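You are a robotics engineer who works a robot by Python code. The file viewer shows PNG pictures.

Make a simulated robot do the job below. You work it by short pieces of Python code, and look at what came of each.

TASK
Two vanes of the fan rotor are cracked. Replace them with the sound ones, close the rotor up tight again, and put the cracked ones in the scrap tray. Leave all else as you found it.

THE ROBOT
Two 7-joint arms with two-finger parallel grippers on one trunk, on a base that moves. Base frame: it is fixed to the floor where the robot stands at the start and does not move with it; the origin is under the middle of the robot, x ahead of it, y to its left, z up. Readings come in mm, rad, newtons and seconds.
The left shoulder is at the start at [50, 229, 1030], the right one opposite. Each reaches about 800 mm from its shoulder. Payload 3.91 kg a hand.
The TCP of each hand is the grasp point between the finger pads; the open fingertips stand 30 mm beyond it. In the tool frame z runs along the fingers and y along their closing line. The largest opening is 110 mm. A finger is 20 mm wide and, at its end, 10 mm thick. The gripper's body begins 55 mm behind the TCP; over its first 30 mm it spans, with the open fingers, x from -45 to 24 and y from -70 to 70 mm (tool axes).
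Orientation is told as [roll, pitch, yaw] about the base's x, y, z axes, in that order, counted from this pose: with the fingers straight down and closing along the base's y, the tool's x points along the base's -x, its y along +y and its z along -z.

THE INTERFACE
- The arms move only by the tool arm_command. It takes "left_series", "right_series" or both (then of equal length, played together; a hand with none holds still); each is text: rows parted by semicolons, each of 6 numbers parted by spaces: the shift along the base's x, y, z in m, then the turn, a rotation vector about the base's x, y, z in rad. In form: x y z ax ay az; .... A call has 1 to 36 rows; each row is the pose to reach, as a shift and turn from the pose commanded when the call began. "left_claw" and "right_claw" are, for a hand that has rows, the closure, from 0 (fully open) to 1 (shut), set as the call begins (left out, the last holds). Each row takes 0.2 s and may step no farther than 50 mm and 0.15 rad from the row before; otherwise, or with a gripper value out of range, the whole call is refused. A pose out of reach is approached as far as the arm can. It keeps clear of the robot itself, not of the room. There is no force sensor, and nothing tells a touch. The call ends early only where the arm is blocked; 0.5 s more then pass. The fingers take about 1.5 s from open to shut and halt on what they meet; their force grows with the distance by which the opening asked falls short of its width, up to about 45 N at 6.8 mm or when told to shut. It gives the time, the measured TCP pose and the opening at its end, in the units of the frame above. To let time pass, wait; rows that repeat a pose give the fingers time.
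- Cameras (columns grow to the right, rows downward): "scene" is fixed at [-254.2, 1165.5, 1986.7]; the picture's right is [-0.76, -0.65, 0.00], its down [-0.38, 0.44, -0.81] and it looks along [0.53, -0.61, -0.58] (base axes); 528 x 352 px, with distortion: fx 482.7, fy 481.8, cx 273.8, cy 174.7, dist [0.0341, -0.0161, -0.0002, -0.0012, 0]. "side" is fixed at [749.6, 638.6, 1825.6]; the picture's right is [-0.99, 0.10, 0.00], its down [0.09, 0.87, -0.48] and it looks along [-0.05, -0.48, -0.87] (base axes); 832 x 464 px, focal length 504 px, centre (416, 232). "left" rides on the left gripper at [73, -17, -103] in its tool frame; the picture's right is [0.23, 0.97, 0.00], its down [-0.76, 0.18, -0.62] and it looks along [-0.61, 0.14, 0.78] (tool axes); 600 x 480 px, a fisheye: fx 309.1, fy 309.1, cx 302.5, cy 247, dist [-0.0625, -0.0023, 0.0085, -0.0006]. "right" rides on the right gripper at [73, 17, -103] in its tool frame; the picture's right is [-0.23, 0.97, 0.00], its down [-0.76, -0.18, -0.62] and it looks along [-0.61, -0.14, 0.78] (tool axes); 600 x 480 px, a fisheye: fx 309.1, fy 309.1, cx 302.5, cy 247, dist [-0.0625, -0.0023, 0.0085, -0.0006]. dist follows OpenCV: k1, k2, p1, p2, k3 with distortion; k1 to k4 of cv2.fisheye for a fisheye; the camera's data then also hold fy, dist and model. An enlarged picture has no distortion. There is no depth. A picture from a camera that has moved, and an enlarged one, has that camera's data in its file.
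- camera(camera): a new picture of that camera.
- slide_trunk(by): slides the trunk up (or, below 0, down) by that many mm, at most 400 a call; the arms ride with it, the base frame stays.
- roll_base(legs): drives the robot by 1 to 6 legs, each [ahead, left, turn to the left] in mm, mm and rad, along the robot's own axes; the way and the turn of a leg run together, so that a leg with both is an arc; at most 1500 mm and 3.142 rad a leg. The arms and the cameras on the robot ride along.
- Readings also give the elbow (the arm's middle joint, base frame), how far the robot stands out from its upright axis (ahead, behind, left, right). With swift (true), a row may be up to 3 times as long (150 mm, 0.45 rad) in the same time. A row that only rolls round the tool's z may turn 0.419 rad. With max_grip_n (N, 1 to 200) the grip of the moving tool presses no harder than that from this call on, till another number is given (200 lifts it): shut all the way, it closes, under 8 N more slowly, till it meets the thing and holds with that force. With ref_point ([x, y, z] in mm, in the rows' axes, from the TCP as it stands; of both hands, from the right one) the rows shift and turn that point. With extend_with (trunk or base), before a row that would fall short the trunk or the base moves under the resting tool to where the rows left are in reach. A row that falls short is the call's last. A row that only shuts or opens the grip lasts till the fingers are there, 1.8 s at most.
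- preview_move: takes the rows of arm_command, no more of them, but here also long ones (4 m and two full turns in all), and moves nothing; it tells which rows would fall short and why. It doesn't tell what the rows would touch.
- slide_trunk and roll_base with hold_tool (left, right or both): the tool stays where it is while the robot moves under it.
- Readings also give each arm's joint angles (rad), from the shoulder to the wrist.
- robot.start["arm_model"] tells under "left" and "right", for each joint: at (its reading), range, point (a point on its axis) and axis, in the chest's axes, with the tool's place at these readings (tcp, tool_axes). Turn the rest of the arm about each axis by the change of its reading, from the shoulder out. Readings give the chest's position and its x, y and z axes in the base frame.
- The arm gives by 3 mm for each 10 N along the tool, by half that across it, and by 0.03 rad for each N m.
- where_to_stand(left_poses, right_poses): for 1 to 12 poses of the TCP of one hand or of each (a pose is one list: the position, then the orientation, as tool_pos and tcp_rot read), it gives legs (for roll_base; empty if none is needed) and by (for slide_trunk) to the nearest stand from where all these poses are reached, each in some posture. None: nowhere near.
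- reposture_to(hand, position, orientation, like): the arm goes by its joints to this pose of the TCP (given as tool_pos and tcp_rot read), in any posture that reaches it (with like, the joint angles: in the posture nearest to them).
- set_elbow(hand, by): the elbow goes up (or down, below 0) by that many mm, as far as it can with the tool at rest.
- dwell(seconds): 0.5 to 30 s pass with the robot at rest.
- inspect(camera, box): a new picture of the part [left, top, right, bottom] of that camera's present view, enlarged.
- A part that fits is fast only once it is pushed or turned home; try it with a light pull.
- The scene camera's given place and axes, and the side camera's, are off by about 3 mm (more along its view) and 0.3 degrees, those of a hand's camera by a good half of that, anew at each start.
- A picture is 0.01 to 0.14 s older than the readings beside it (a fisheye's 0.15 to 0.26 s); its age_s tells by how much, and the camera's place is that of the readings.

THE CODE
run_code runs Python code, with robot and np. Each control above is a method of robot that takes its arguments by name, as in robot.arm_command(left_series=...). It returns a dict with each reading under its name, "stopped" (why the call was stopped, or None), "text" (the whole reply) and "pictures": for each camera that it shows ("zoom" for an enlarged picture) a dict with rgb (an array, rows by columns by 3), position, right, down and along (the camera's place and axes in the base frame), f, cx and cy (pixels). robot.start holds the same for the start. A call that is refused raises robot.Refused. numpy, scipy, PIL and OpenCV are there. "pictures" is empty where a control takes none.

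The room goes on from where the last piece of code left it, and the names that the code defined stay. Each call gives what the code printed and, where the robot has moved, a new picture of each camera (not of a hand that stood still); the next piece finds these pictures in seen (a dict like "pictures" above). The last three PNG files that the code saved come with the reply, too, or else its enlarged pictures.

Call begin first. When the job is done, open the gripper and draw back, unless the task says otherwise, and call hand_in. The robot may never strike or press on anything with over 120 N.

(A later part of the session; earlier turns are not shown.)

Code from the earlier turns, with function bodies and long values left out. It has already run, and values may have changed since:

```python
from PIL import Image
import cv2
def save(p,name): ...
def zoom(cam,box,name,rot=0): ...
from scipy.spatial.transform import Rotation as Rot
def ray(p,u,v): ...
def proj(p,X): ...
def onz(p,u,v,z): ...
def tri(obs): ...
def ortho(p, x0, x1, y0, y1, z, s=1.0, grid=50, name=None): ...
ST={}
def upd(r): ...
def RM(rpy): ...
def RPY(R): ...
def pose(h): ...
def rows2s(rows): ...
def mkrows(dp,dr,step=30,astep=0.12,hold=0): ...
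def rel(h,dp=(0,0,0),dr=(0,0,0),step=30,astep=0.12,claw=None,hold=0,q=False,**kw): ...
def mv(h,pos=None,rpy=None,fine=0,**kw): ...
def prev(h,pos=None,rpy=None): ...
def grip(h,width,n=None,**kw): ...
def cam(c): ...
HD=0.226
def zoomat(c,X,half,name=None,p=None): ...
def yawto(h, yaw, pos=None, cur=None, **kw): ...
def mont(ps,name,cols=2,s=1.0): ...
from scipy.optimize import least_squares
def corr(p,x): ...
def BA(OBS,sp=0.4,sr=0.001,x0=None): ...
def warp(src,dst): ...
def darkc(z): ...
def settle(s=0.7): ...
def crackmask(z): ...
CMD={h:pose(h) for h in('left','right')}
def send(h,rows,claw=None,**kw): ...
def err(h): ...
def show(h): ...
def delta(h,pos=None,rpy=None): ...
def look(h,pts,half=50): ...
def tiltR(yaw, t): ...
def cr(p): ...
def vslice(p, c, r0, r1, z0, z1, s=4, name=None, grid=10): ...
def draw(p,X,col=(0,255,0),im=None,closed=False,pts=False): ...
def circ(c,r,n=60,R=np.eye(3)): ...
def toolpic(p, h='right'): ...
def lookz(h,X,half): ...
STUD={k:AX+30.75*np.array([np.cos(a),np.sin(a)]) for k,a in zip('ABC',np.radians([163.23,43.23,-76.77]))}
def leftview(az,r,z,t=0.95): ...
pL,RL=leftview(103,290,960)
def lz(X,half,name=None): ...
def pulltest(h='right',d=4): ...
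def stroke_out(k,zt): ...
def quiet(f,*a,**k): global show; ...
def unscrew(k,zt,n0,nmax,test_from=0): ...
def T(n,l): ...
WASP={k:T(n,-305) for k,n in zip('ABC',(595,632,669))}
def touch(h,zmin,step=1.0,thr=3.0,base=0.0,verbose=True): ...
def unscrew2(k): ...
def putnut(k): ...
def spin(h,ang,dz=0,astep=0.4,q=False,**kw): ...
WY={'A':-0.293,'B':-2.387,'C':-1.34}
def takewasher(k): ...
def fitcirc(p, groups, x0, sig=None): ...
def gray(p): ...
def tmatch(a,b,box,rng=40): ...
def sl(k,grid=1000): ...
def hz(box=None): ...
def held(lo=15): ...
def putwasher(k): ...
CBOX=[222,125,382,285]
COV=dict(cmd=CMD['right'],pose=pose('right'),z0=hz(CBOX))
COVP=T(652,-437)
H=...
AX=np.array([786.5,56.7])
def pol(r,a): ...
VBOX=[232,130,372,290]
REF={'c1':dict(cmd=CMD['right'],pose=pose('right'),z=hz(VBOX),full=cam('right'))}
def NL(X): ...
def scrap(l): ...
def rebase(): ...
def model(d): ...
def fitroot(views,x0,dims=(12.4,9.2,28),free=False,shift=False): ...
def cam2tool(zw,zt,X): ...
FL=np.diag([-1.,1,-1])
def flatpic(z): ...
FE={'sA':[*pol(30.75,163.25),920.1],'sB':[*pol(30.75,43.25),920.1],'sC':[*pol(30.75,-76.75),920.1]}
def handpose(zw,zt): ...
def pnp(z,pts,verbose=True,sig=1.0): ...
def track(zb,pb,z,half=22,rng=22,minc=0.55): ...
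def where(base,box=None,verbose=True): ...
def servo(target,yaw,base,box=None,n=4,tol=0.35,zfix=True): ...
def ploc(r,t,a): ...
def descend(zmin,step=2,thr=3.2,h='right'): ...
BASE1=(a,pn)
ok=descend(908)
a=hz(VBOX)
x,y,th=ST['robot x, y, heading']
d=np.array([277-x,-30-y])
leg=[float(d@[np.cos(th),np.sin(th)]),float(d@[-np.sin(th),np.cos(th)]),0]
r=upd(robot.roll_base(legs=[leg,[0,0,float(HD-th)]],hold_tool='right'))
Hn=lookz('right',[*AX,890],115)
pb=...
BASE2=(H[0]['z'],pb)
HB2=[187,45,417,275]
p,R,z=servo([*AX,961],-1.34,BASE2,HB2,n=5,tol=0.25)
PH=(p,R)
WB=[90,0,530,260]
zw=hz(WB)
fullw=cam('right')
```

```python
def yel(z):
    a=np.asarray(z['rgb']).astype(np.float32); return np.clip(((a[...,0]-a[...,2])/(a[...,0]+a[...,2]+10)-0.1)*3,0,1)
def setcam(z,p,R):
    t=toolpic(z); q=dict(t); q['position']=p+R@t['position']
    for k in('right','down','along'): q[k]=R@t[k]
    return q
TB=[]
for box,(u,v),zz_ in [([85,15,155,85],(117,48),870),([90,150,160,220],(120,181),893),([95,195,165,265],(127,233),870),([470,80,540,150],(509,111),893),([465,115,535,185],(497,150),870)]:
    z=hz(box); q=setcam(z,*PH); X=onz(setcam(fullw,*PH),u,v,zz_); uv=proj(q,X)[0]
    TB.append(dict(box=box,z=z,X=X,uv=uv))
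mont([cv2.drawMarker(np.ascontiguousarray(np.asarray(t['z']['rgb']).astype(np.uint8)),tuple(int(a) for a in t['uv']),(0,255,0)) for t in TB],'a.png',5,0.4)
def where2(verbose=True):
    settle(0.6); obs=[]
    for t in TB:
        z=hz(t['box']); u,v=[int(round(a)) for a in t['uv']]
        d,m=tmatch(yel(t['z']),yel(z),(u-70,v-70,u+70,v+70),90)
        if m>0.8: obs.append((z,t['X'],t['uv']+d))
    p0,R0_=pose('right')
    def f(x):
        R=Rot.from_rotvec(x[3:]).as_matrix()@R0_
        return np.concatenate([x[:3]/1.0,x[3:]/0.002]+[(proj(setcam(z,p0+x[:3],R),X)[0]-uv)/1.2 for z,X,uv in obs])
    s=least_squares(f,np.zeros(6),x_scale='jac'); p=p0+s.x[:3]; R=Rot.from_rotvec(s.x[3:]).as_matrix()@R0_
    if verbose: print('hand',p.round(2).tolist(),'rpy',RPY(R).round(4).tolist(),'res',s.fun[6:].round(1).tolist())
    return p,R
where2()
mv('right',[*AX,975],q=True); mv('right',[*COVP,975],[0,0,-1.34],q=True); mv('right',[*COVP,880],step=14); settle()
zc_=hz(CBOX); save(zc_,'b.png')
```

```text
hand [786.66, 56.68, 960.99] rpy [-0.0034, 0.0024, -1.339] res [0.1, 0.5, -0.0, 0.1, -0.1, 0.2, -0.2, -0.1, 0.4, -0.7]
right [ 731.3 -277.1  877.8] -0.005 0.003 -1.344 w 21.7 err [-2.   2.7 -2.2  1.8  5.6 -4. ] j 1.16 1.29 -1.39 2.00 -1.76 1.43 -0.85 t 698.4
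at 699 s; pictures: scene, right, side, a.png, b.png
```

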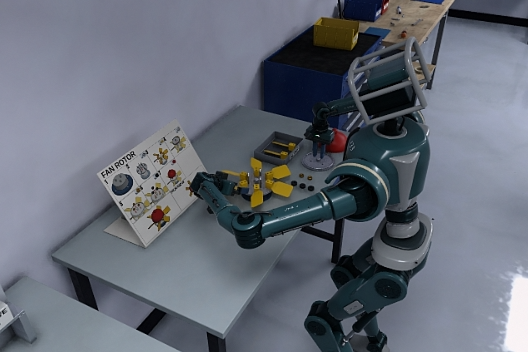

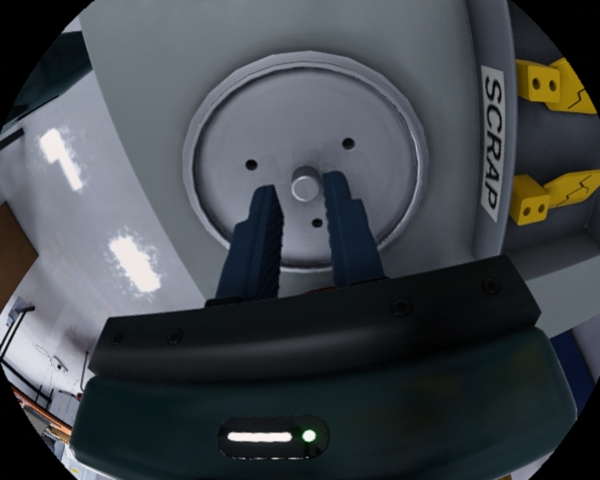

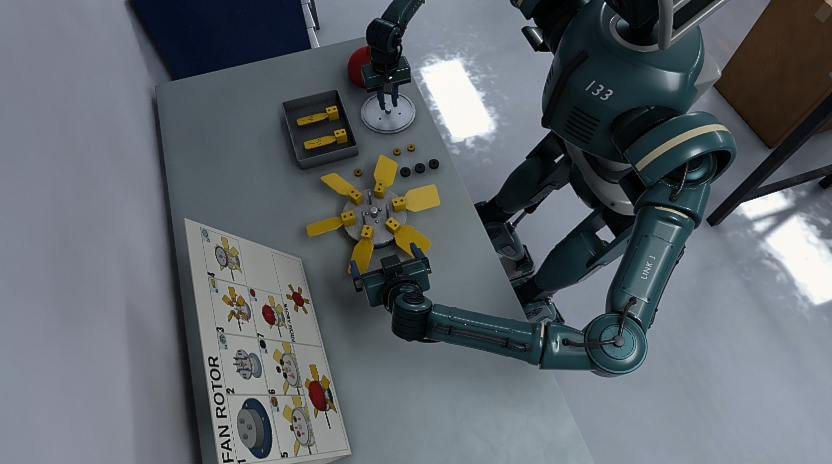

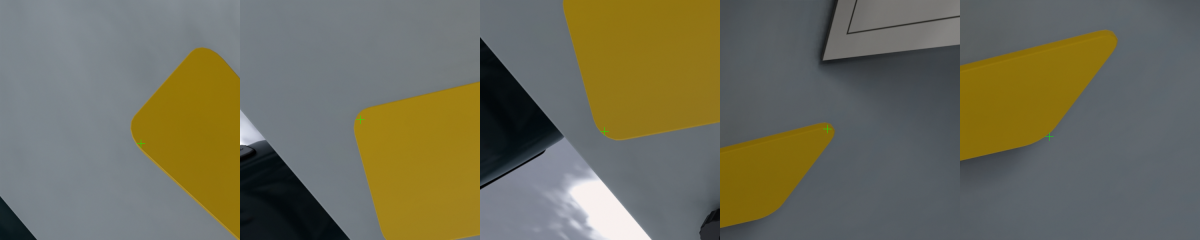

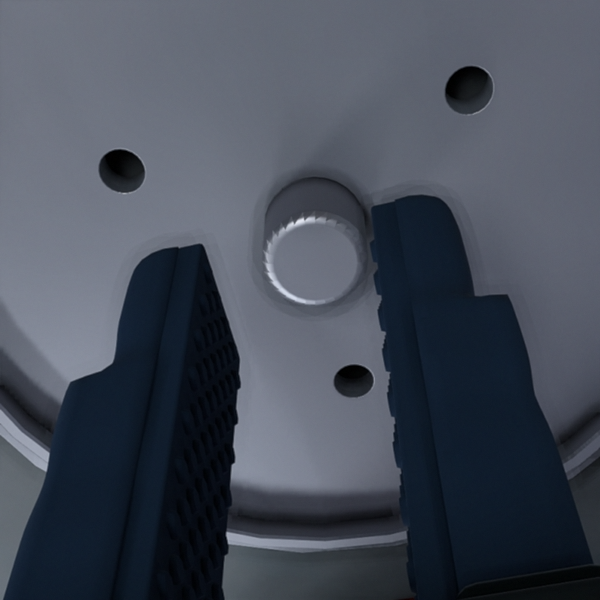

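```python
HOL=np.array([[-15.375,-26.63,0],[-15.375,26.63,0],[30.75,0,0]])
def fitcover(z,uvs):
    q=flatpic(z)
    def f(x):
        R=Rot.from_euler('xyz',x[3:]).as_matrix(); return np.r_[(proj(q,x[:3]+HOL@R.T)-np.array(uvs)).ravel()/0.8,x[3:5]/0.005]
    s=least_squares(f,[0,0,-40,0,0,0],x_scale='jac'); print('cover',s.x[:3].round(2).tolist(),s.x[3:].round(4).tolist(),s.fun.round(1).tolist()); return s.x
x0=fitcover(COV['z21'],[(80,215),(476,126),(342,444)])
x1=fitcover(zc_,[(122,171),(469,90),(354,381)])
R=CMD['right'][1]; d=R@FL@(x1[:3]-np.array([0,0,x0[2]])); print(d)
rel('right',[d[0],d[1],0],[0,0,x1[5]-x0[5]],claw=1-24/110); rel('right',[0,0,d[2]+3],step=5); settle()
a=hz(CBOX); mont([COV['z21'],a],'a.png')
```

```text
cover [-1.83, 0.13, -28.98] [-0.0035, -0.0001, -0.003] [-0.6, -0.8, -0.4, 0.9, 1.2, -0.1, -0.7, -0.0]
cover [1.92, 1.74, -51.27] [0.0003, -0.0006, 0.0059] [-0.0, 0.1, 0.1, -0.0, -0.1, -0.1, 0.1, -0.1]
[  2.1  -1.5 -22.3]
right [ 733.4 -278.8  878.3] -0.004 0.001 -1.328 w 23.8 err [-2.1  2.5 -1.7  0.   4.1  3.1] j 1.16 1.29 -1.39 1.99 -1.76 1.43 -0.88 t 700.0 
right [ 733.6 -279.9  860.7] -0.004 0.001 -1.327 w 23.8 err [-1.9  1.4 -0.   0.   4.1  4.1] j 1.13 1.28 -1.41 1.97 -1.79 1.38 -0.88 t 701.1
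at 702 s; pictures: scene, right, side, a.png
```

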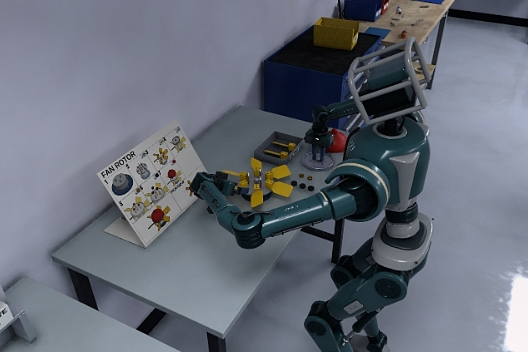

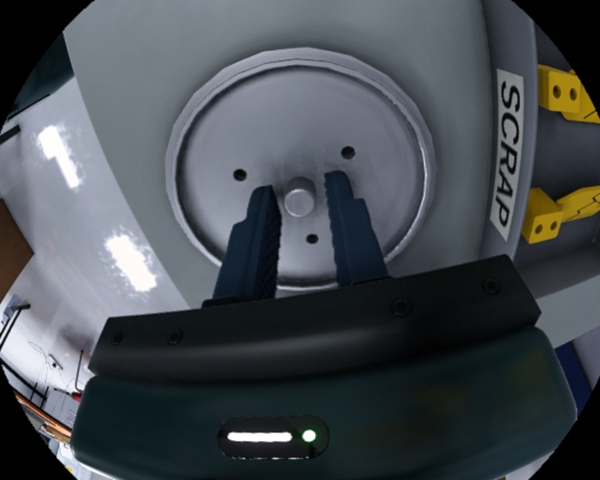

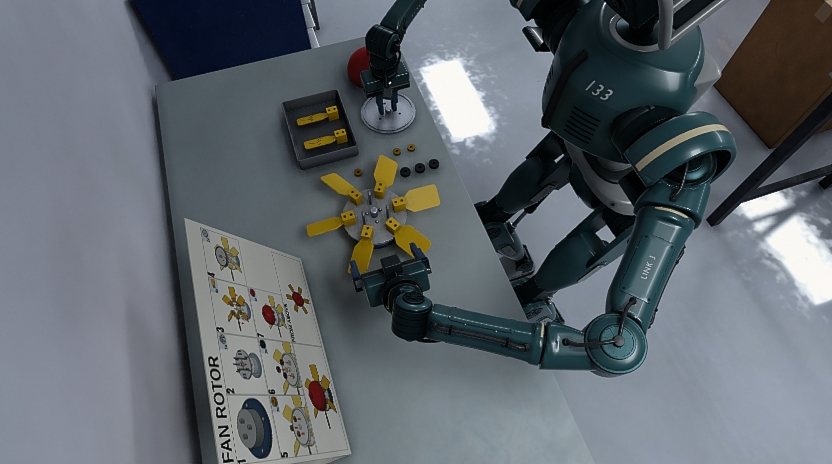

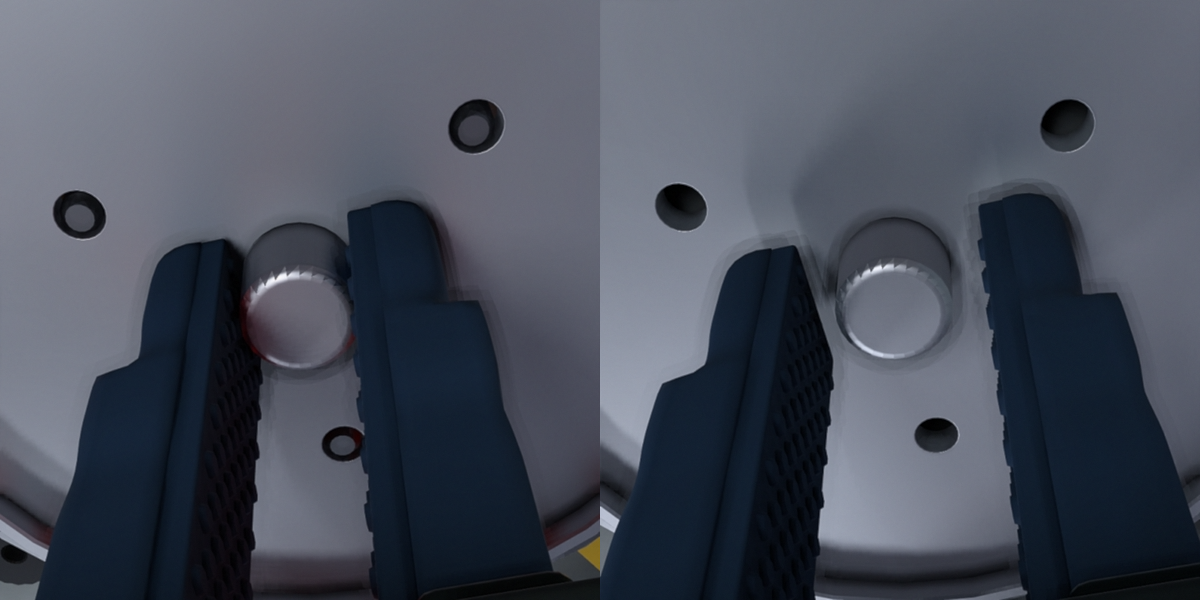

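```python
x1=fitcover(a,[(81,207),(467,125),(337,435)])
R=CMD['right'][1]; d=R@FL@(x1[:3]-np.array([0,0,-29.8])); print(d); rel('right',d,step=2,q=True)
grip('right',0,n=30); settle(); rel('right',[0,0,12],step=3,q=True); rel('right',[0,0,105],step=14,q=True); held(12)
mv('right',[*AX,975],[0,0,-1.34],step=14); held(12); mv('right',[*AX,963],step=6); settle()
hc=hz(CBOX); save(hc,'a.png'); where2(); L=lz([*AX,915],65,'b.png')
```

```text
cover [-0.94, -0.73, -32.86] [0.0008, -0.0014, -0.01] [-0.0, 0.3, 0.2, -0.1, -0.3, -0.2, 0.2, -0.3]
[-0.9  0.7 -3.1]
right [ 733.5 -280.   856.6] -0.006 0.001 -1.328 w 15.5 err [-1.   0.5 -1.1 -0.5  6.1  3.1] j 1.12 1.27 -1.41 1.96 -1.79 1.38 -0.88 t 703.3 
right [784.   60.2 973.1] 0.002 0.004 -1.338 w 15.4 err [-2.5  3.5 -1.9  4.4 -1.   2. ] j 1.47 0.23 -1.38 1.33 -1.71 1.70 -0.49 t 713.0 
right [783.8  59.4 961.8] 0.002 0.004 -1.337 w 15.4 err [-2.7  2.7 -1.2  4.4 -1.   3. ] j 1.45 0.23 -1.39 1.33 -1.72 1.68 -0.49 t 714.1 
hand [785.44, 58.22, 962.08] rpy [-0.001, 0.007, -1.3327] res [-2.7, 0.2, 3.8, 0.5, -1.8, 0.0, 0.5, -1.0, -0.8, 0.5]
at 715 s; pictures: scene, right, side, a.png, b.png
```

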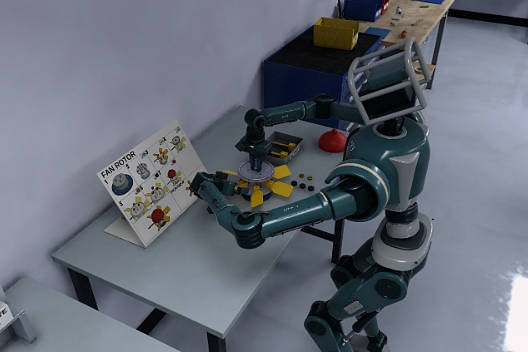

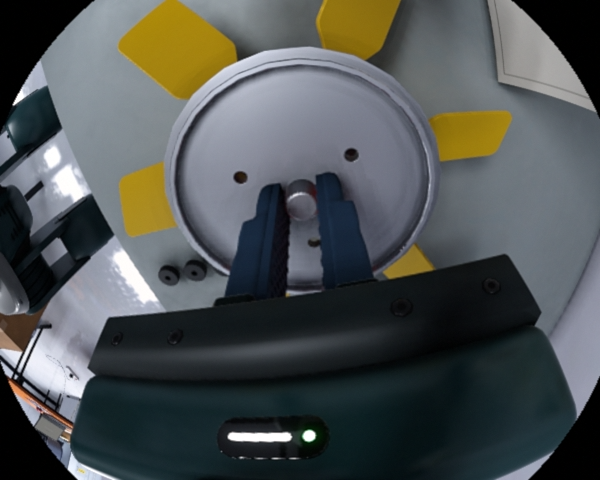

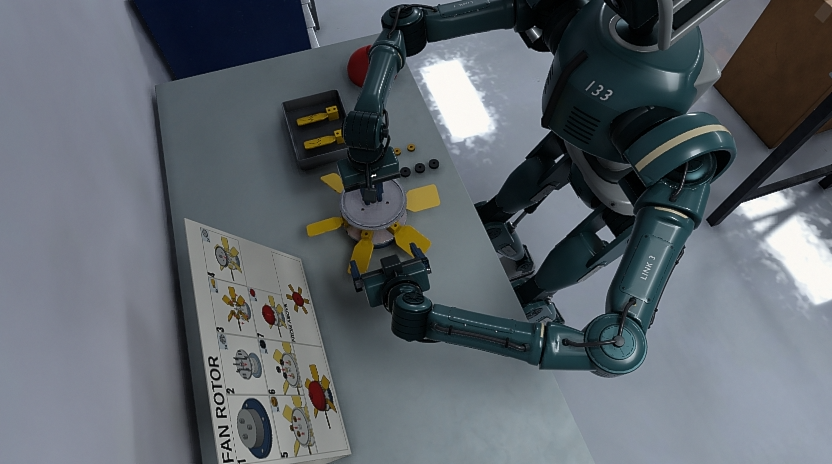

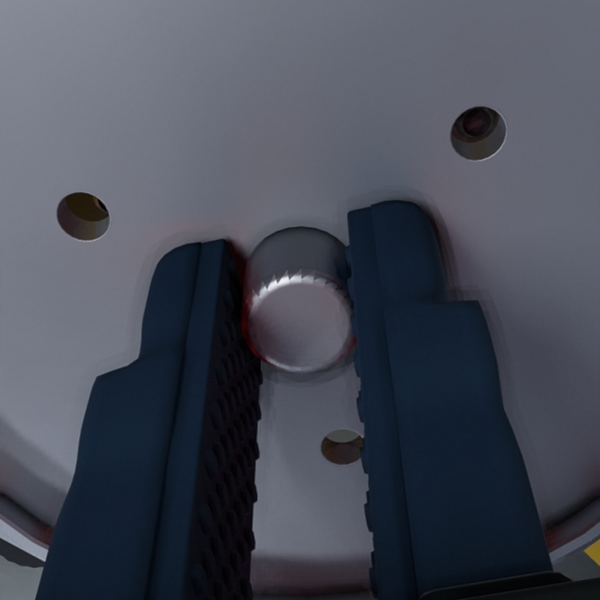

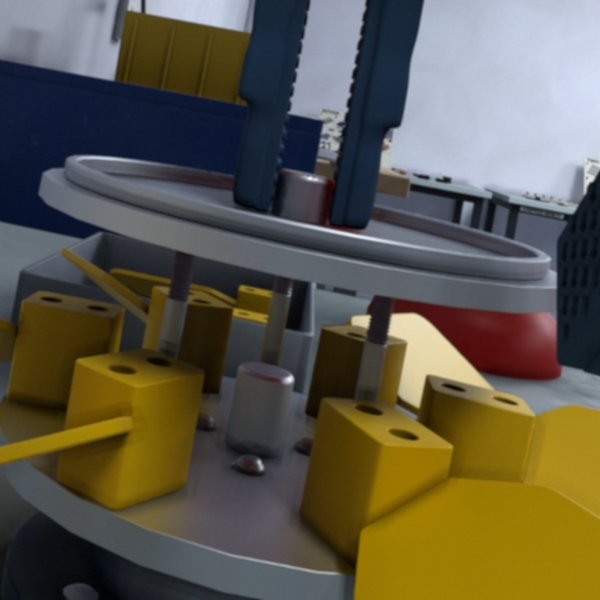

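```python
xc=fitcover(hc,[(83,216),(478,133),(342,447)])
CMD['right']=(CMD['right'][0],Rot.from_rotvec([0.001,0.004,0]).as_matrix()@CMD['right'][1])
mv('right',None,[0,0,-1.34],q=True)
ytar=np.radians(-76.75)-xc[5]
tar=np.r_[AX,959.5]-Rot.from_euler('z',ytar).apply([xc[0],xc[1],0]); print(tar,ytar)
for i in range(5):
    p,R=where2(); d=tar-p; dy=ytar-RPY(R)[2]
    if np.linalg.norm(d[:2])<0.3 and abs(dy)<0.005 and abs(d[2])<1.2: break
    if i<4: rel('right',d*[0.8,0.8,0.8],[0,0,dy if abs(dy)>0.003 else 0],q=True)
print(d,dy); CMD['right']=(p,CMD['right'][1]); show('right')
hc2=hz(CBOX); save(hc2,'a.png')
```

```text
cover [-1.08, 0.18, -29.31] [-0.0008, -0.0012, -0.0133] [-0.3, -0.1, 0.0, 0.3, 0.3, -0.2, -0.2, -0.2]
[786.6  55.6 959.5] -1.326269382271596
hand [787.7, 58.65, 957.49] rpy [-0.0286, 0.0244, -1.3251] res [4.5, 2.6, -0.5, 2.7, -3.4, 1.6, 27.0, 20.5, -27.7, -29.8]
hand [787.17, 54.96, 959.04] rpy [-0.0292, 0.0224, -1.3303] res [2.0, 1.4, 0.9, -0.4, 0.6, 4.8, 37.0, 9.3, -42.5, -16.4]
hand [786.62, 56.64, 960.07] rpy [-0.0277, 0.0219, -1.3219] res [4.0, 4.4, 0.4, 0.3, -5.7, 2.8, 20.8, 25.2, -19.0, -34.6]
hand [779.8, 55.23, 957.62] rpy [0.0056, 0.0357, -1.3393] res [9.7, 19.5, 17.5, 32.8, -38.1, -39.2, 40.7, 7.4, -32.3, -24.4]
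hand [785.1, 57.46, 960.69] rpy [0.0035, 0.0251, -1.3249] res [15.4, 26.6, 19.6, 35.2, -52.8, -43.9, 25.0, 23.3, -6.0, -46.0]
[ 1.5 -1.8 -1.2] -0.001332204097885592
right [787.6  55.6 966.1] 0.003 0.003 -1.329 w 15.4 err [ 2.5 -1.9  5.4  3.6 -2.2 -1.6] j 1.45 0.24 -1.39 1.33 -1.72 1.69 -0.51 t 720.5
at 721 s; pictures: scene, right, side, a.png
```

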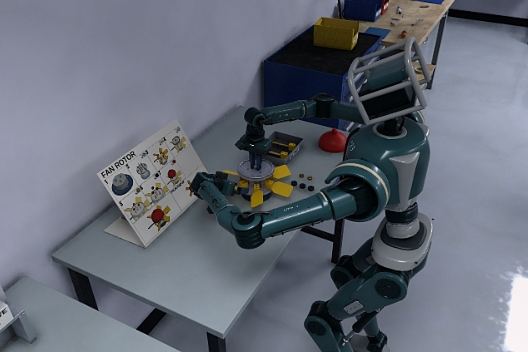

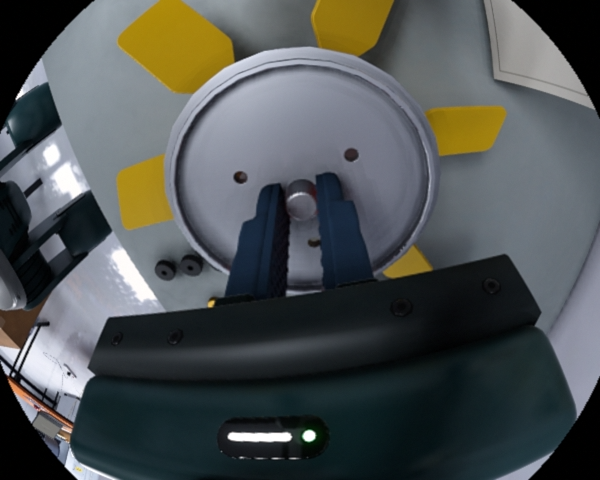

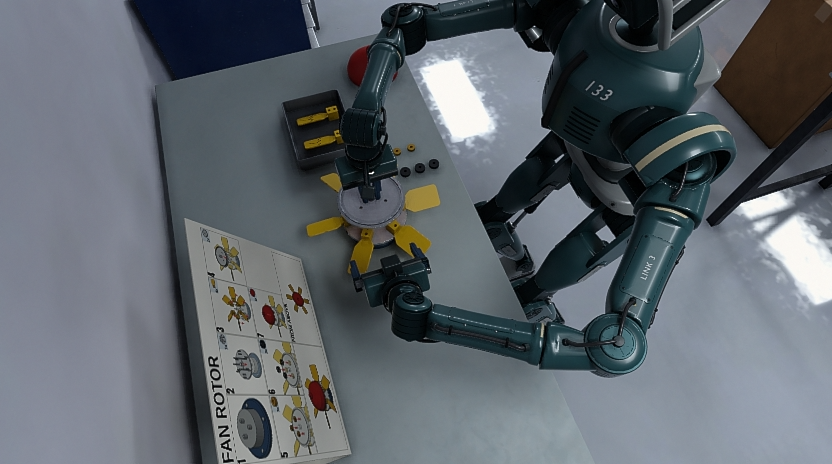

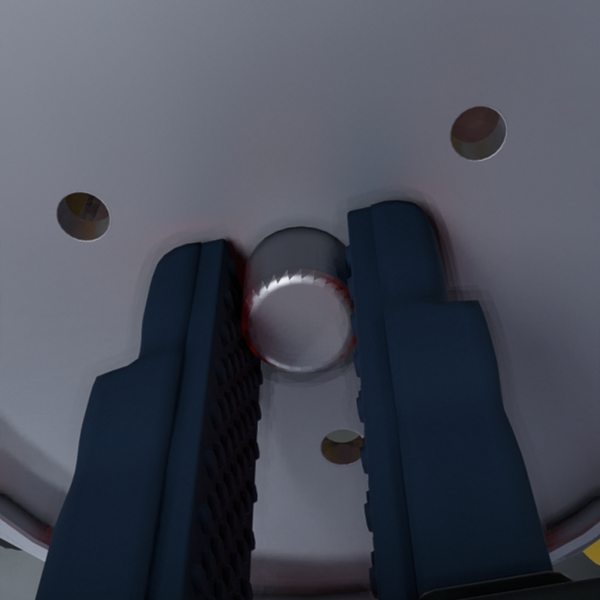

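```python
CMD['right']=(pose('right')[0],CMD['right'][1])
settle(0.6); ims=[]
p0,R0_=pose('right')
for t in TB:
    z=hz(t['box']); u,v=[int(round(a)) for a in t['uv']]
    d,m=tmatch(yel(t['z']),yel(z),(u-70,v-70,u+70,v+70),90)
    pre=proj(setcam(z,p0,R0_),t['X'])[0]
    print(t['uv'],d,round(m,3),pre-t['uv'],z['f'],t['z']['f'],z['cx'],t['z']['cx'])
    im=np.ascontiguousarray(np.asarray(z['rgb']).astype(np.uint8)); cv2.drawMarker(im,tuple(int(a) for a in t['uv']+d),(0,255,0)); cv2.drawMarker(im,tuple(int(a) for a in pre),(255,0,0)); ims.append(im)
mont(ims,'a.png',5,0.4)
```

```text
[352.6 359.4] [  5.5 -21.6] 0.997 [  5.9 -14.3] 779.4 779.4 1060.4 1060.4
[301.7 299.9] [-13.8 -35.8] 0.999 [ -2.1 -32.4] 1490.5 1490.5 1355.0 1355.0
[311.6 328.7] [62.5 77. ] 1.0 [ -9.5 -30.6] 1680.8 1680.8 1413.8 1413.8
[268.3 323. ] [-36.7   2.2] 0.998 [-35.   -4.1] 978.1 978.1 -633.8 -633.8
[223.3 341.4] [-36.7  -1.8] 0.998 [-33.   -8.9] 1171.9 1171.9 -709.1 -709.1
at 721 s; pictures: scene, side, a.png
```

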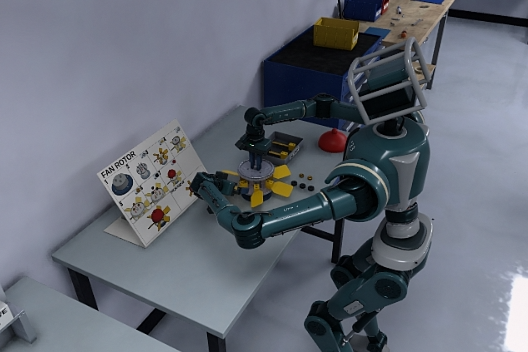

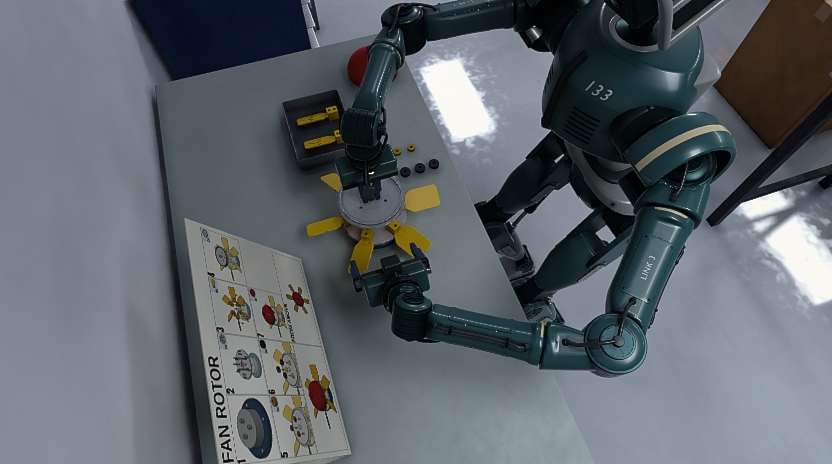

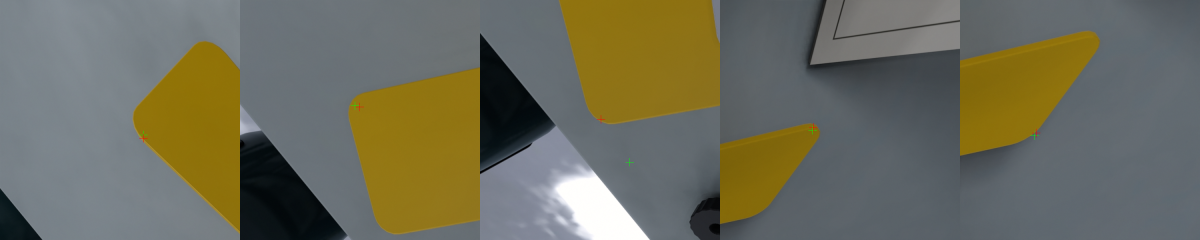

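```python
def where2(verbose=True):
    settle(0.6); obs=[]; p0,R0_=pose('right')
    for t in TB:
        z=hz(t['box']); u,v=[int(round(a)) for a in t['uv']]; pre=proj(setcam(z,p0,R0_),t['X'])[0]; a,b=[int(round(x)) for x in pre]
        T_=yel(t['z'])[v-70:v+70,u-70:u+70]; S_=yel(z)[b-100:b+100,a-100:a+100]
        m=-cv2.matchTemplate(S_,T_,cv2.TM_SQDIFF); _,mx,_,(i,j)=cv2.minMaxLoc(m)
        if not(0<i<60 and 0<j<60): continue
        di=(m[j,i-1]-m[j,i+1])/(2*(m[j,i-1]-2*m[j,i]+m[j,i+1])); dj=(m[j-1,i]-m[j+1,i])/(2*(m[j-1,i]-2*m[j,i]+m[j+1,i]))
        obs.append((z,t['X'],t['uv']+np.array([a-30+i+di-u,b-30+j+dj-v])))
    def f(x):
        R=Rot.from_rotvec(x[3:]).as_matrix()@R0_
        return np.concatenate([x[:3]/1.0,x[3:]/0.002]+[(proj(setcam(z,p0+x[:3],R),X)[0]-uv)/1.2 for z,X,uv in obs])
    s=least_squares(f,np.zeros(6),x_scale='jac'); p=p0+s.x[:3]; R=Rot.from_rotvec(s.x[3:]).as_matrix()@R0_
    if verbose: print('hand',p.round(2).tolist(),'rpy',RPY(R).round(4).tolist(),'res',s.fun[6:].round(1).tolist())
    if len(obs)<3 or np.abs(s.fun).max()>5: raise Exception('bad fit')
    return p,R
for i in range(6):
    p,R=where2(); d=tar-p; dy=ytar-RPY(R)[2]
    if np.linalg.norm(d[:2])<0.3 and abs(dy)<0.005 and abs(d[2])<1.2: break
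    if i<5: rel('right',d*[0.8,0.8,0.8],[0,0,dy if abs(dy)>0.003 else 0],q=True)
print(d,dy); CMD['right']=(p,CMD['right'][1]); show('right')
hc2=hz(CBOX); save(hc2,'a.png')
```

```text
hand [788.64, 55.51, 965.67] rpy [0.0001, 0.0028, -1.3229] res [-2.4, 1.2, 2.4, -2.8, -0.6, 2.5, -0.4, 0.1, 0.4, -0.4]
hand [787.22, 55.46, 960.55] rpy [0.0017, 0.0027, -1.3231] res [-0.9, 0.8, 0.8, -0.8, 0.1, 0.9, 0.8, -0.4, -0.9, -0.2]
hand [787.2, 55.49, 960.64] rpy [0.0018, 0.0026, -1.3229] res [-0.9, 1.0, 0.8, -0.9, -0.1, 0.9, 1.0, -0.6, -1.1, 0.1]
hand [786.9, 56.13, 958.51] rpy [0.0013, 0.0031, -1.3313] res [0.4, 1.1, -0.8, 0.3, 0.5, -0.5, 0.9, -0.5, -0.6, -0.1]
hand [786.82, 54.72, 959.67] rpy [0.0024, 0.0017, -1.3311] res [0.3, 1.3, -0.8, -1.1, 0.6, 0.7, 0.7, -0.1, -0.4, -0.4]
hand [787.33, 56.28, 959.65] rpy [0.0007, 0.0025, -1.3229] res [-0.8, 1.0, 0.5, -0.1, 0.1, -0.3, 1.2, -0.6, -1.2, 0.3]
[-0.7 -0.7 -0.1] -0.0033464811391861193
right [786.6  57.9 960.1] 0.000 0.002 -1.327 w 15.4 err [-0.7  1.6  0.5  1.9  0.5  0.5] j 1.45 0.24 -1.40 1.33 -1.72 1.68 -0.51 t 727.1
at 727 s; pictures: scene, right, side, a.png
```

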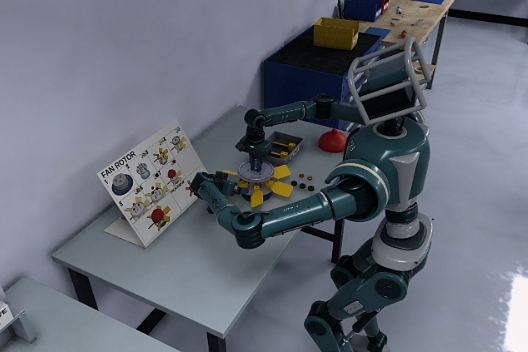

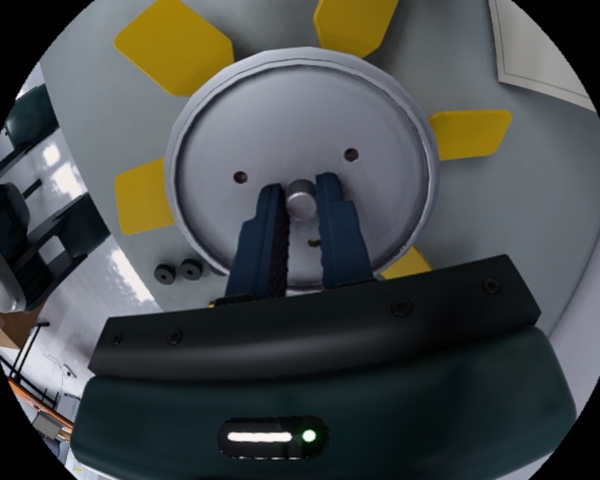

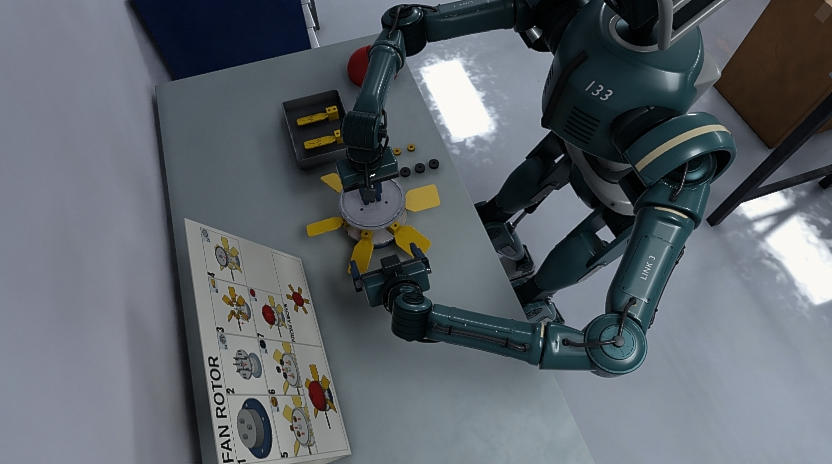

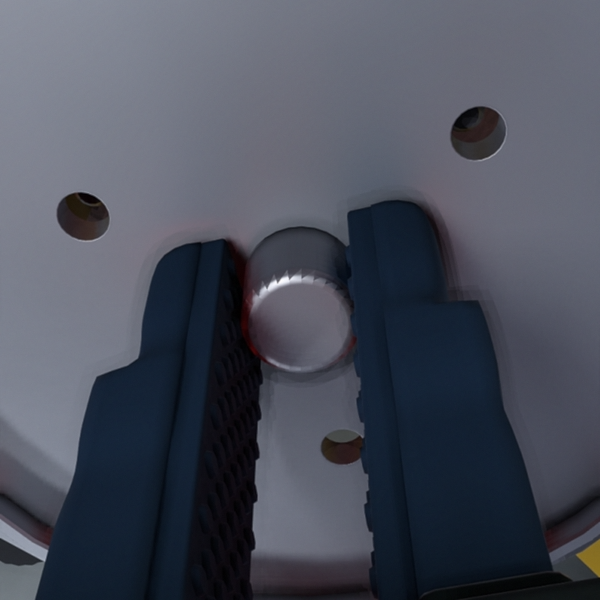

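```python
rel('right',[-0.3,-0.3,-3],step=1.5,q=True); p,R=where2(); a=hz(CBOX)
ok=descend(950,1.5,3.0); settle(); b=hz(CBOX)
mont([a,b],'a.png')
```

```text
hand [786.46, 55.8, 957.04] rpy [0.0022, 0.0024, -1.323] res [0.3, 0.8, -0.5, 0.7, 0.4, -0.9, 1.9, -0.8, -1.7, 0.2]
955.1:-0.2 953.6:1.2 952.1:0.3 950.6:-0.7 950.0:-1.5
right [786.2  56.5 948.5] 0.000 0.002 -1.327 w 15.4 err [-0.8  0.5 -1.5  1.9  0.5  0.5] j 1.43 0.24 -1.41 1.33 -1.74 1.66 -0.51 t 731.1
at 732 s; pictures: scene, right, side, a.png
```

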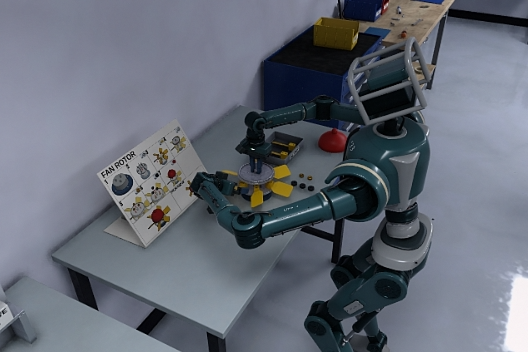

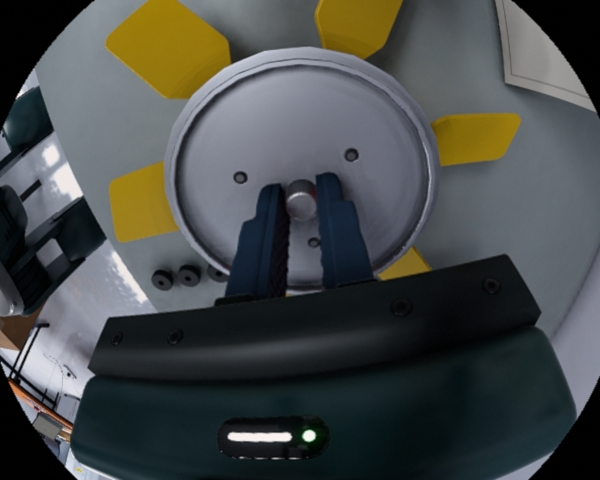

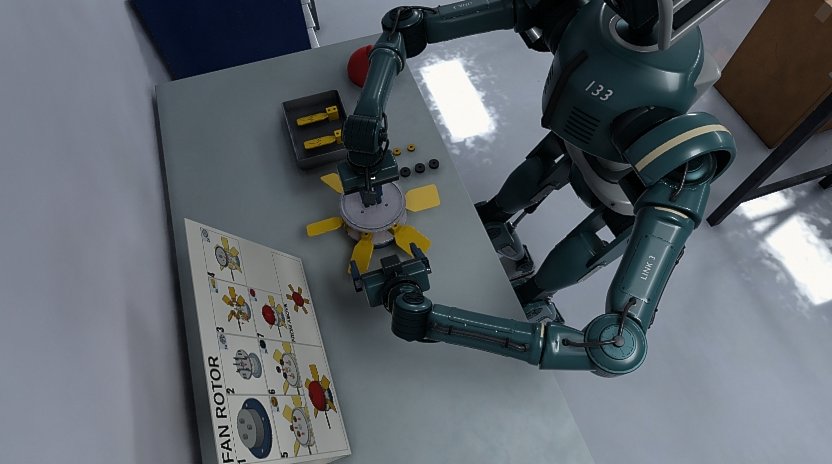

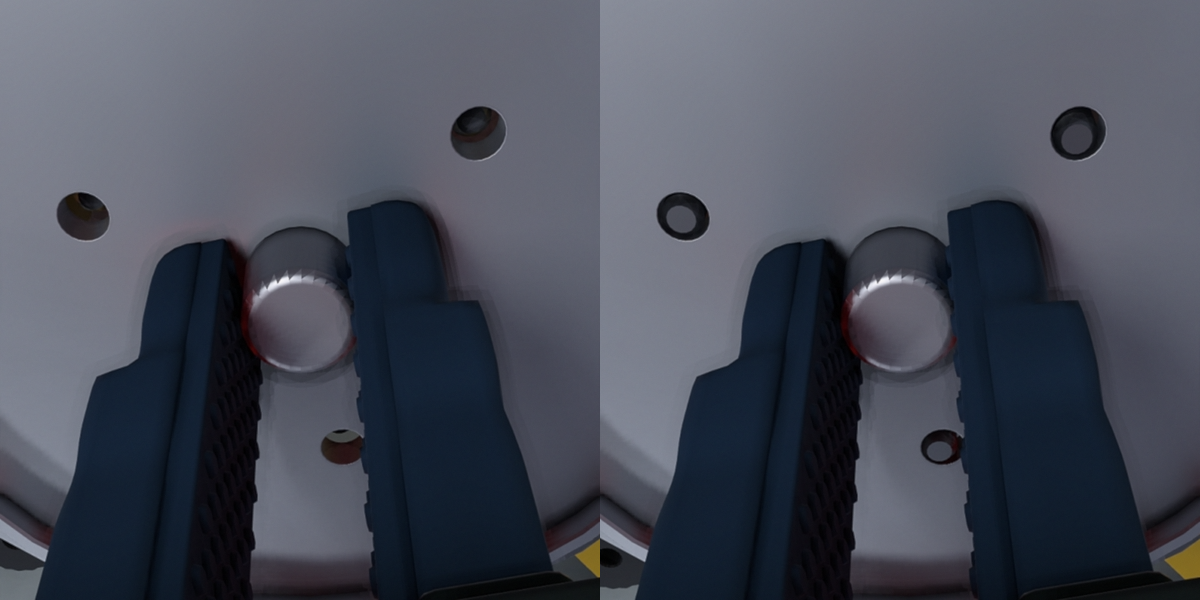

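```python
ok=descend(932,2,3.0)
if ok: descend(925,1,3.2)
settle(); b=hz(CBOX); mont([COV['z0'],b],'a.png'); L=lz([*AX,905],65,'b.png')
```

```text
948.0:-0.2 946.0:1.2 944.0:0.2 942.0:0.1 940.0:1.8 938.0:0.2 936.0:1.1 934.0:1.1 932.0:-0.1
right [786.1  55.6 931.9] -0.001 0.003 -1.327 w 15.4 err [-0.9 -0.4 -0.1  2.7  1.7  0.5] j 1.40 0.24 -1.42 1.33 -1.75 1.63 -0.52 t 736.5 
931.0:0.6 930.0:1.2 929.0:2.1 928.0:3.1 927.0:4.1
right [786.   55.5 931.1] 0.001 0.003 -1.327 w 15.4 err [-1.  -0.5  4.1  3.2 -0.2  0.5] j 1.40 0.24 -1.42 1.32 -1.76 1.63 -0.52 t 738.5
at 739 s; pictures: scene, right, side, a.png, b.png
```

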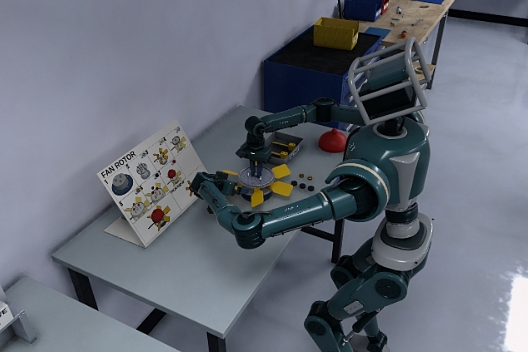

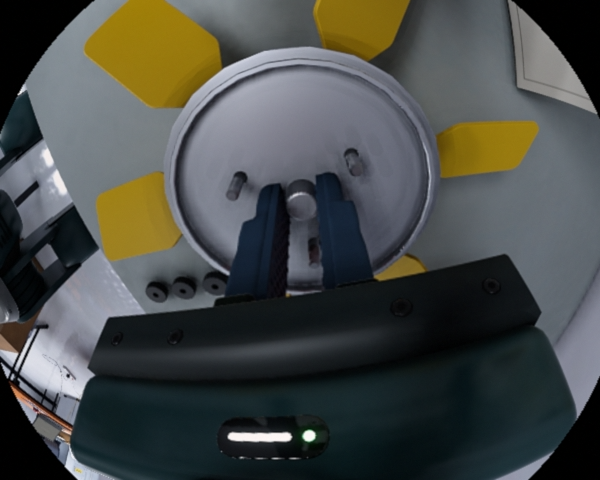

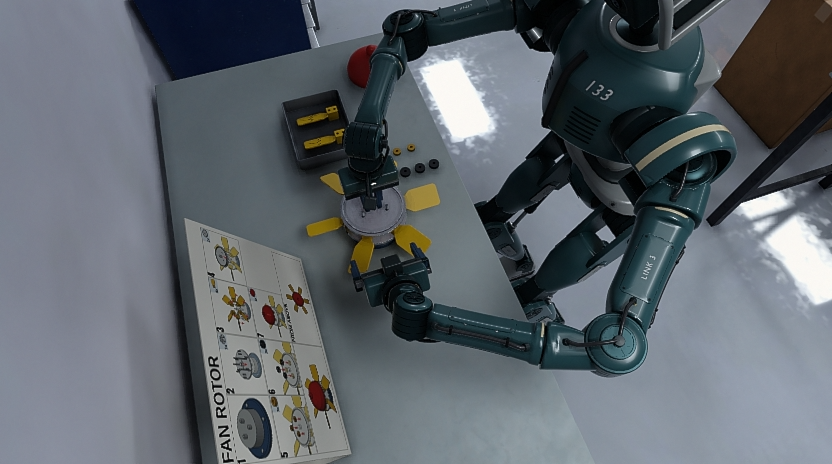

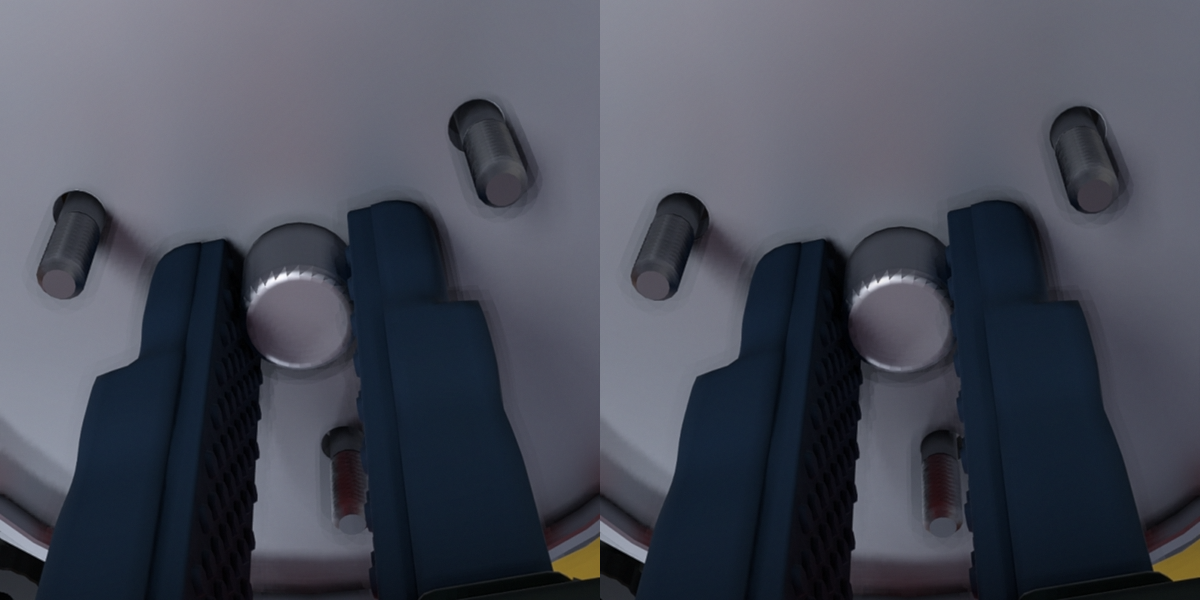

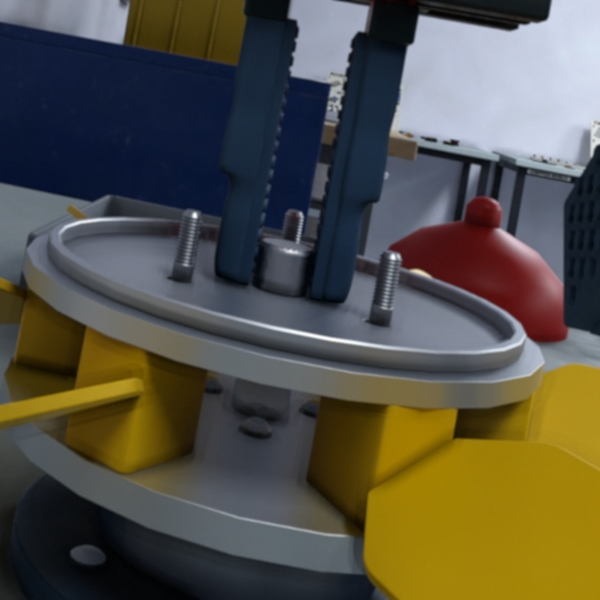

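```python
rel('right',[0,0,3],q=True); grip('right',22); rel('right',[0,0,35],step=6,q=True)
def brass(z):
    a=np.asarray(z['rgb']).astype(np.float32); return np.clip(((a[...,0]-a[...,2])/(a[...,0]+a[...,2]+10)-0.1)*4,0,1)
def dark(z):
    a=gray(z); return -np.log(a+5)
def silfit(z,ch,c0,r,ztop,zbot,arc=60,rng=45,name=None,freez=False):
    # silhouette of an upright cylinder in hand axes: far arc of the top face, near arc of the bottom face
    from scipy.ndimage import map_coordinates,gaussian_filter
    q=flatpic(z); im=gaussian_filter(ch(z),1.0); c=np.array([*c0,0.],float)
    v0=np.arctan2(-q['position'][1],-q['position'][0]); an=np.radians(np.linspace(-arc,arc,41))
    A=np.r_[v0+an,v0+np.pi+an]; Z=np.r_[np.full(41,ztop),np.full(41,zbot)]
    def pts(c,rr): return np.stack([c[0]+rr*np.cos(A),c[1]+rr*np.sin(A),Z+c[2]],1)
    for it,k in enumerate([rng,12,6]):
        P=proj(q,pts(c,r)); tg=proj(q,pts(c,r)+0.05*np.stack([-np.sin(A),np.cos(A),0*A],1))-P; n=np.stack([tg[:,1],-tg[:,0]],1); n/=np.linalg.norm(n,axis=1)[:,None]
        n*=np.sign(((proj(q,pts(c,r+1))-P)*n).sum(1))[:,None]
        s=np.arange(-k,k+.01,0.5); U=P[:,None,:]+s[None,:,None]*n[:,None,:]
        v=map_coordinates(im,[U[...,1],U[...,0]],order=1,mode='nearest'); g=-(v[:,2:]-v[:,:-2]); j=g.argmax(1); E=P+s[1:-1][j][:,None]*n; w=g.max(1)>0.25*np.median(g.max(1))
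        def f(x):
            cc=np.array([x[0],x[1],x[3] if freez else 0]); return np.r_[(((proj(q,pts(cc,x[2]))-E)*n).sum(1))[w],(x[2]-r)*(60 if freez else 3),x[3]*0.5]
        sol=least_squares(f,[c[0],c[1],r,c[2]],loss='cauchy',f_scale=1.5); c=np.array([sol.x[0],sol.x[1],sol.x[3] if freez else 0]); rr=sol.x[2]
    res=np.median(np.abs(sol.fun)); 
    out=draw(q,circ([c[0],c[1],ztop+c[2]],rr)); out=draw(q,circ([c[0],c[1],zbot+c[2]],rr),(0,200,255),out)
    print('fit',c.round(2).tolist(),'r %.2f res %.2f'%(rr,res))
    return c,rr,res,out
yawto('right',HD,[*WASP['C'],966],claw=1-30/110,q=True); mv('right',[*WASP['C'],868],step=14); settle()
z=hz([252,130,352,230]); zt_=ST['right_tool_pos'][2]
c,rr,res,im=silfit(z,brass,[0,0],9.9,827.4-zt_,820.6-zt_,arc=80); Image.fromarray(im).save('a.png')
```

```text
right [786.2  56.9 930.3] 0.001 0.003 -1.327 w 22.4 err [-0.8  0.9  0.3  3.2 -0.2  0.5] j 1.40 0.24 -1.42 1.32 -1.76 1.63 -0.52 t 740.2 
right [ 719.7 -148.   866.7] 0.001 0.002 0.224 w 30.3 err [-0.6 -0.7 -1.3  0.5  2.2 -2. ] j 1.22 0.93 -1.48 1.99 -1.84 1.48 -2.07 t 746.8 
fit [1.46, -0.18, 0.0] r 10.08 res 0.39
at 748 s; pictures: scene, right, side, a.png
```

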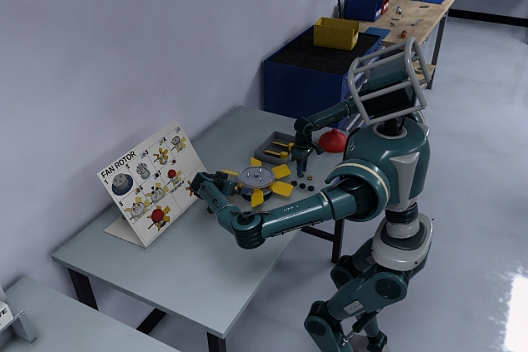

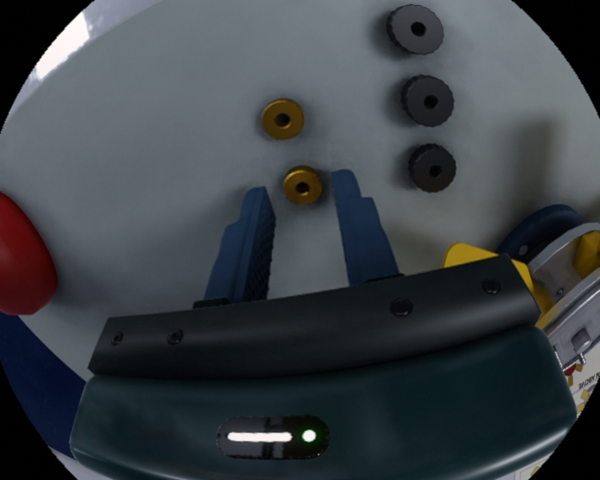

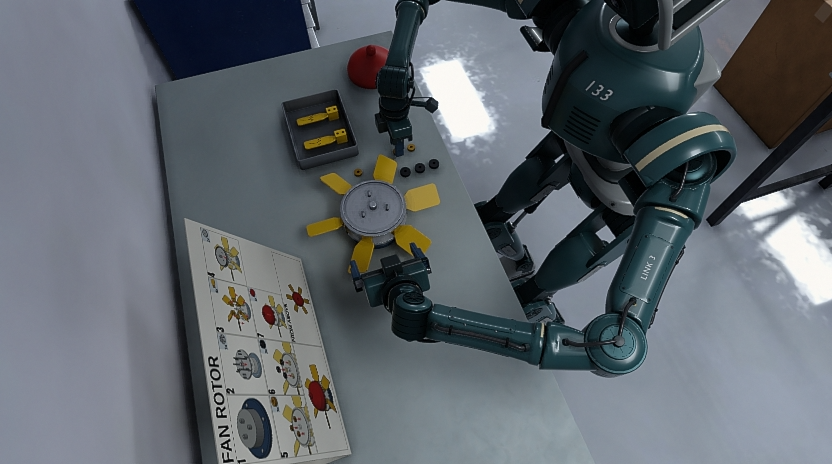

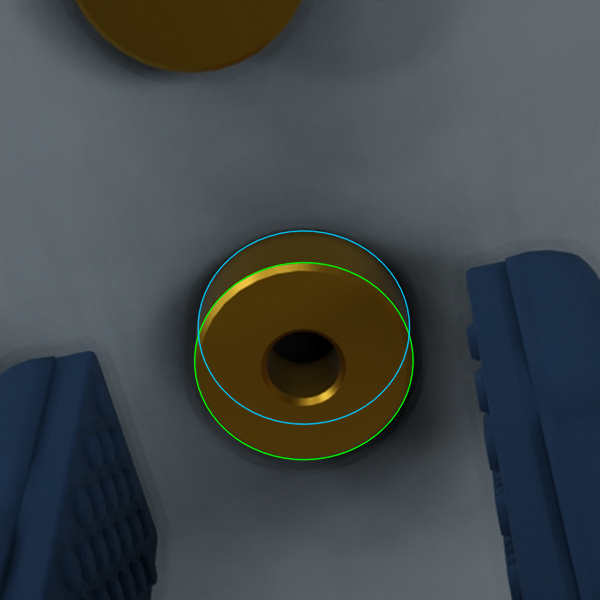

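```python
def tohand(v): return CMD['right'][1]@FL@np.array(v,float)
def pickwasher(c):
    rel('right',tohand([c[0]-0.3,c[1],0]),q=True); p=CMD['right'][0]
    mv('right',[p[0],p[1],853],step=5,q=True); settle(0.5)
    zc=touch('right',844,1.0,2.4)
    p=CMD['right'][0]; mv('right',[p[0],p[1],(zc or 848.5)-0.8],q=True); settle(0.5); z0=hz()
    c0,_,_,im0=silfit(z0,brass,[0,0],10,-22.9,-29.6,arc=70)
    grip('right',0,n=8); settle(0.5); rel('right',[0,0,10],step=2,q=True); held(); settle(0.8)
    z=hz(); c1,_,res,im=silfit(z,brass,c0[:2],10,-22.9,-29.6,arc=45); show('right')
    return c1,[im0,im]
def tostud(k,yaw,zh=957):
    p=CMD['right'][0]; mv('right',[p[0],p[1],964],step=10,q=True); held()
    yawto('right',yaw,[*STUD[k],964],step=10,astep=0.08,q=True); held()
    mv('right',[*STUD[k],zh],step=3); settle()
cw,ims=pickwasher(c); mont(ims,'a.png')
STUD={k:np.array(FE['s'+k][:2]) for k in 'ABC'}
tostud('C',WY['C']); z=hz([212,70,392,250]); save(z,'b.png'); L=lz([*STUD['C'],922],35,'c.png')
```

```text
852.0:-1.1 851.0:0.0 850.0:0.2 849.0:1.1 848.0:2.1 847.0:3.1
contact at 850.1
fit [1.33, 0.3, 0.0] r 10.12 res 0.36
right [ 719.8 -145.8  850.1] 0.001 -0.001 0.232 w 19.4 err [-1.7  1.5  0.8  1.2 -0.7  6. ] j 1.19 0.92 -1.49 1.97 -1.87 1.46 -2.08 t 754.6 
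fit [0.62, -0.04, 0.0] r 10.08 res 0.14
right [ 720.2 -146.   860.3] 0.001 -0.001 0.232 w 19.3 err [-1.3  1.3  1.   1.2 -0.7  6. ] j 1.21 0.92 -1.48 1.97 -1.85 1.48 -2.08 t 757.2 
right [793.   26.4 957.1] 0.001 -0.001 -1.343 w 19.3 err [-0.5 -0.4  0.1 -0.7 -1.2 -3. ] j 1.44 0.33 -1.40 1.40 -1.72 1.68 -0.52 t 765.1
at 766 s; pictures: scene, right, side, a.png, b.png, c.png
```

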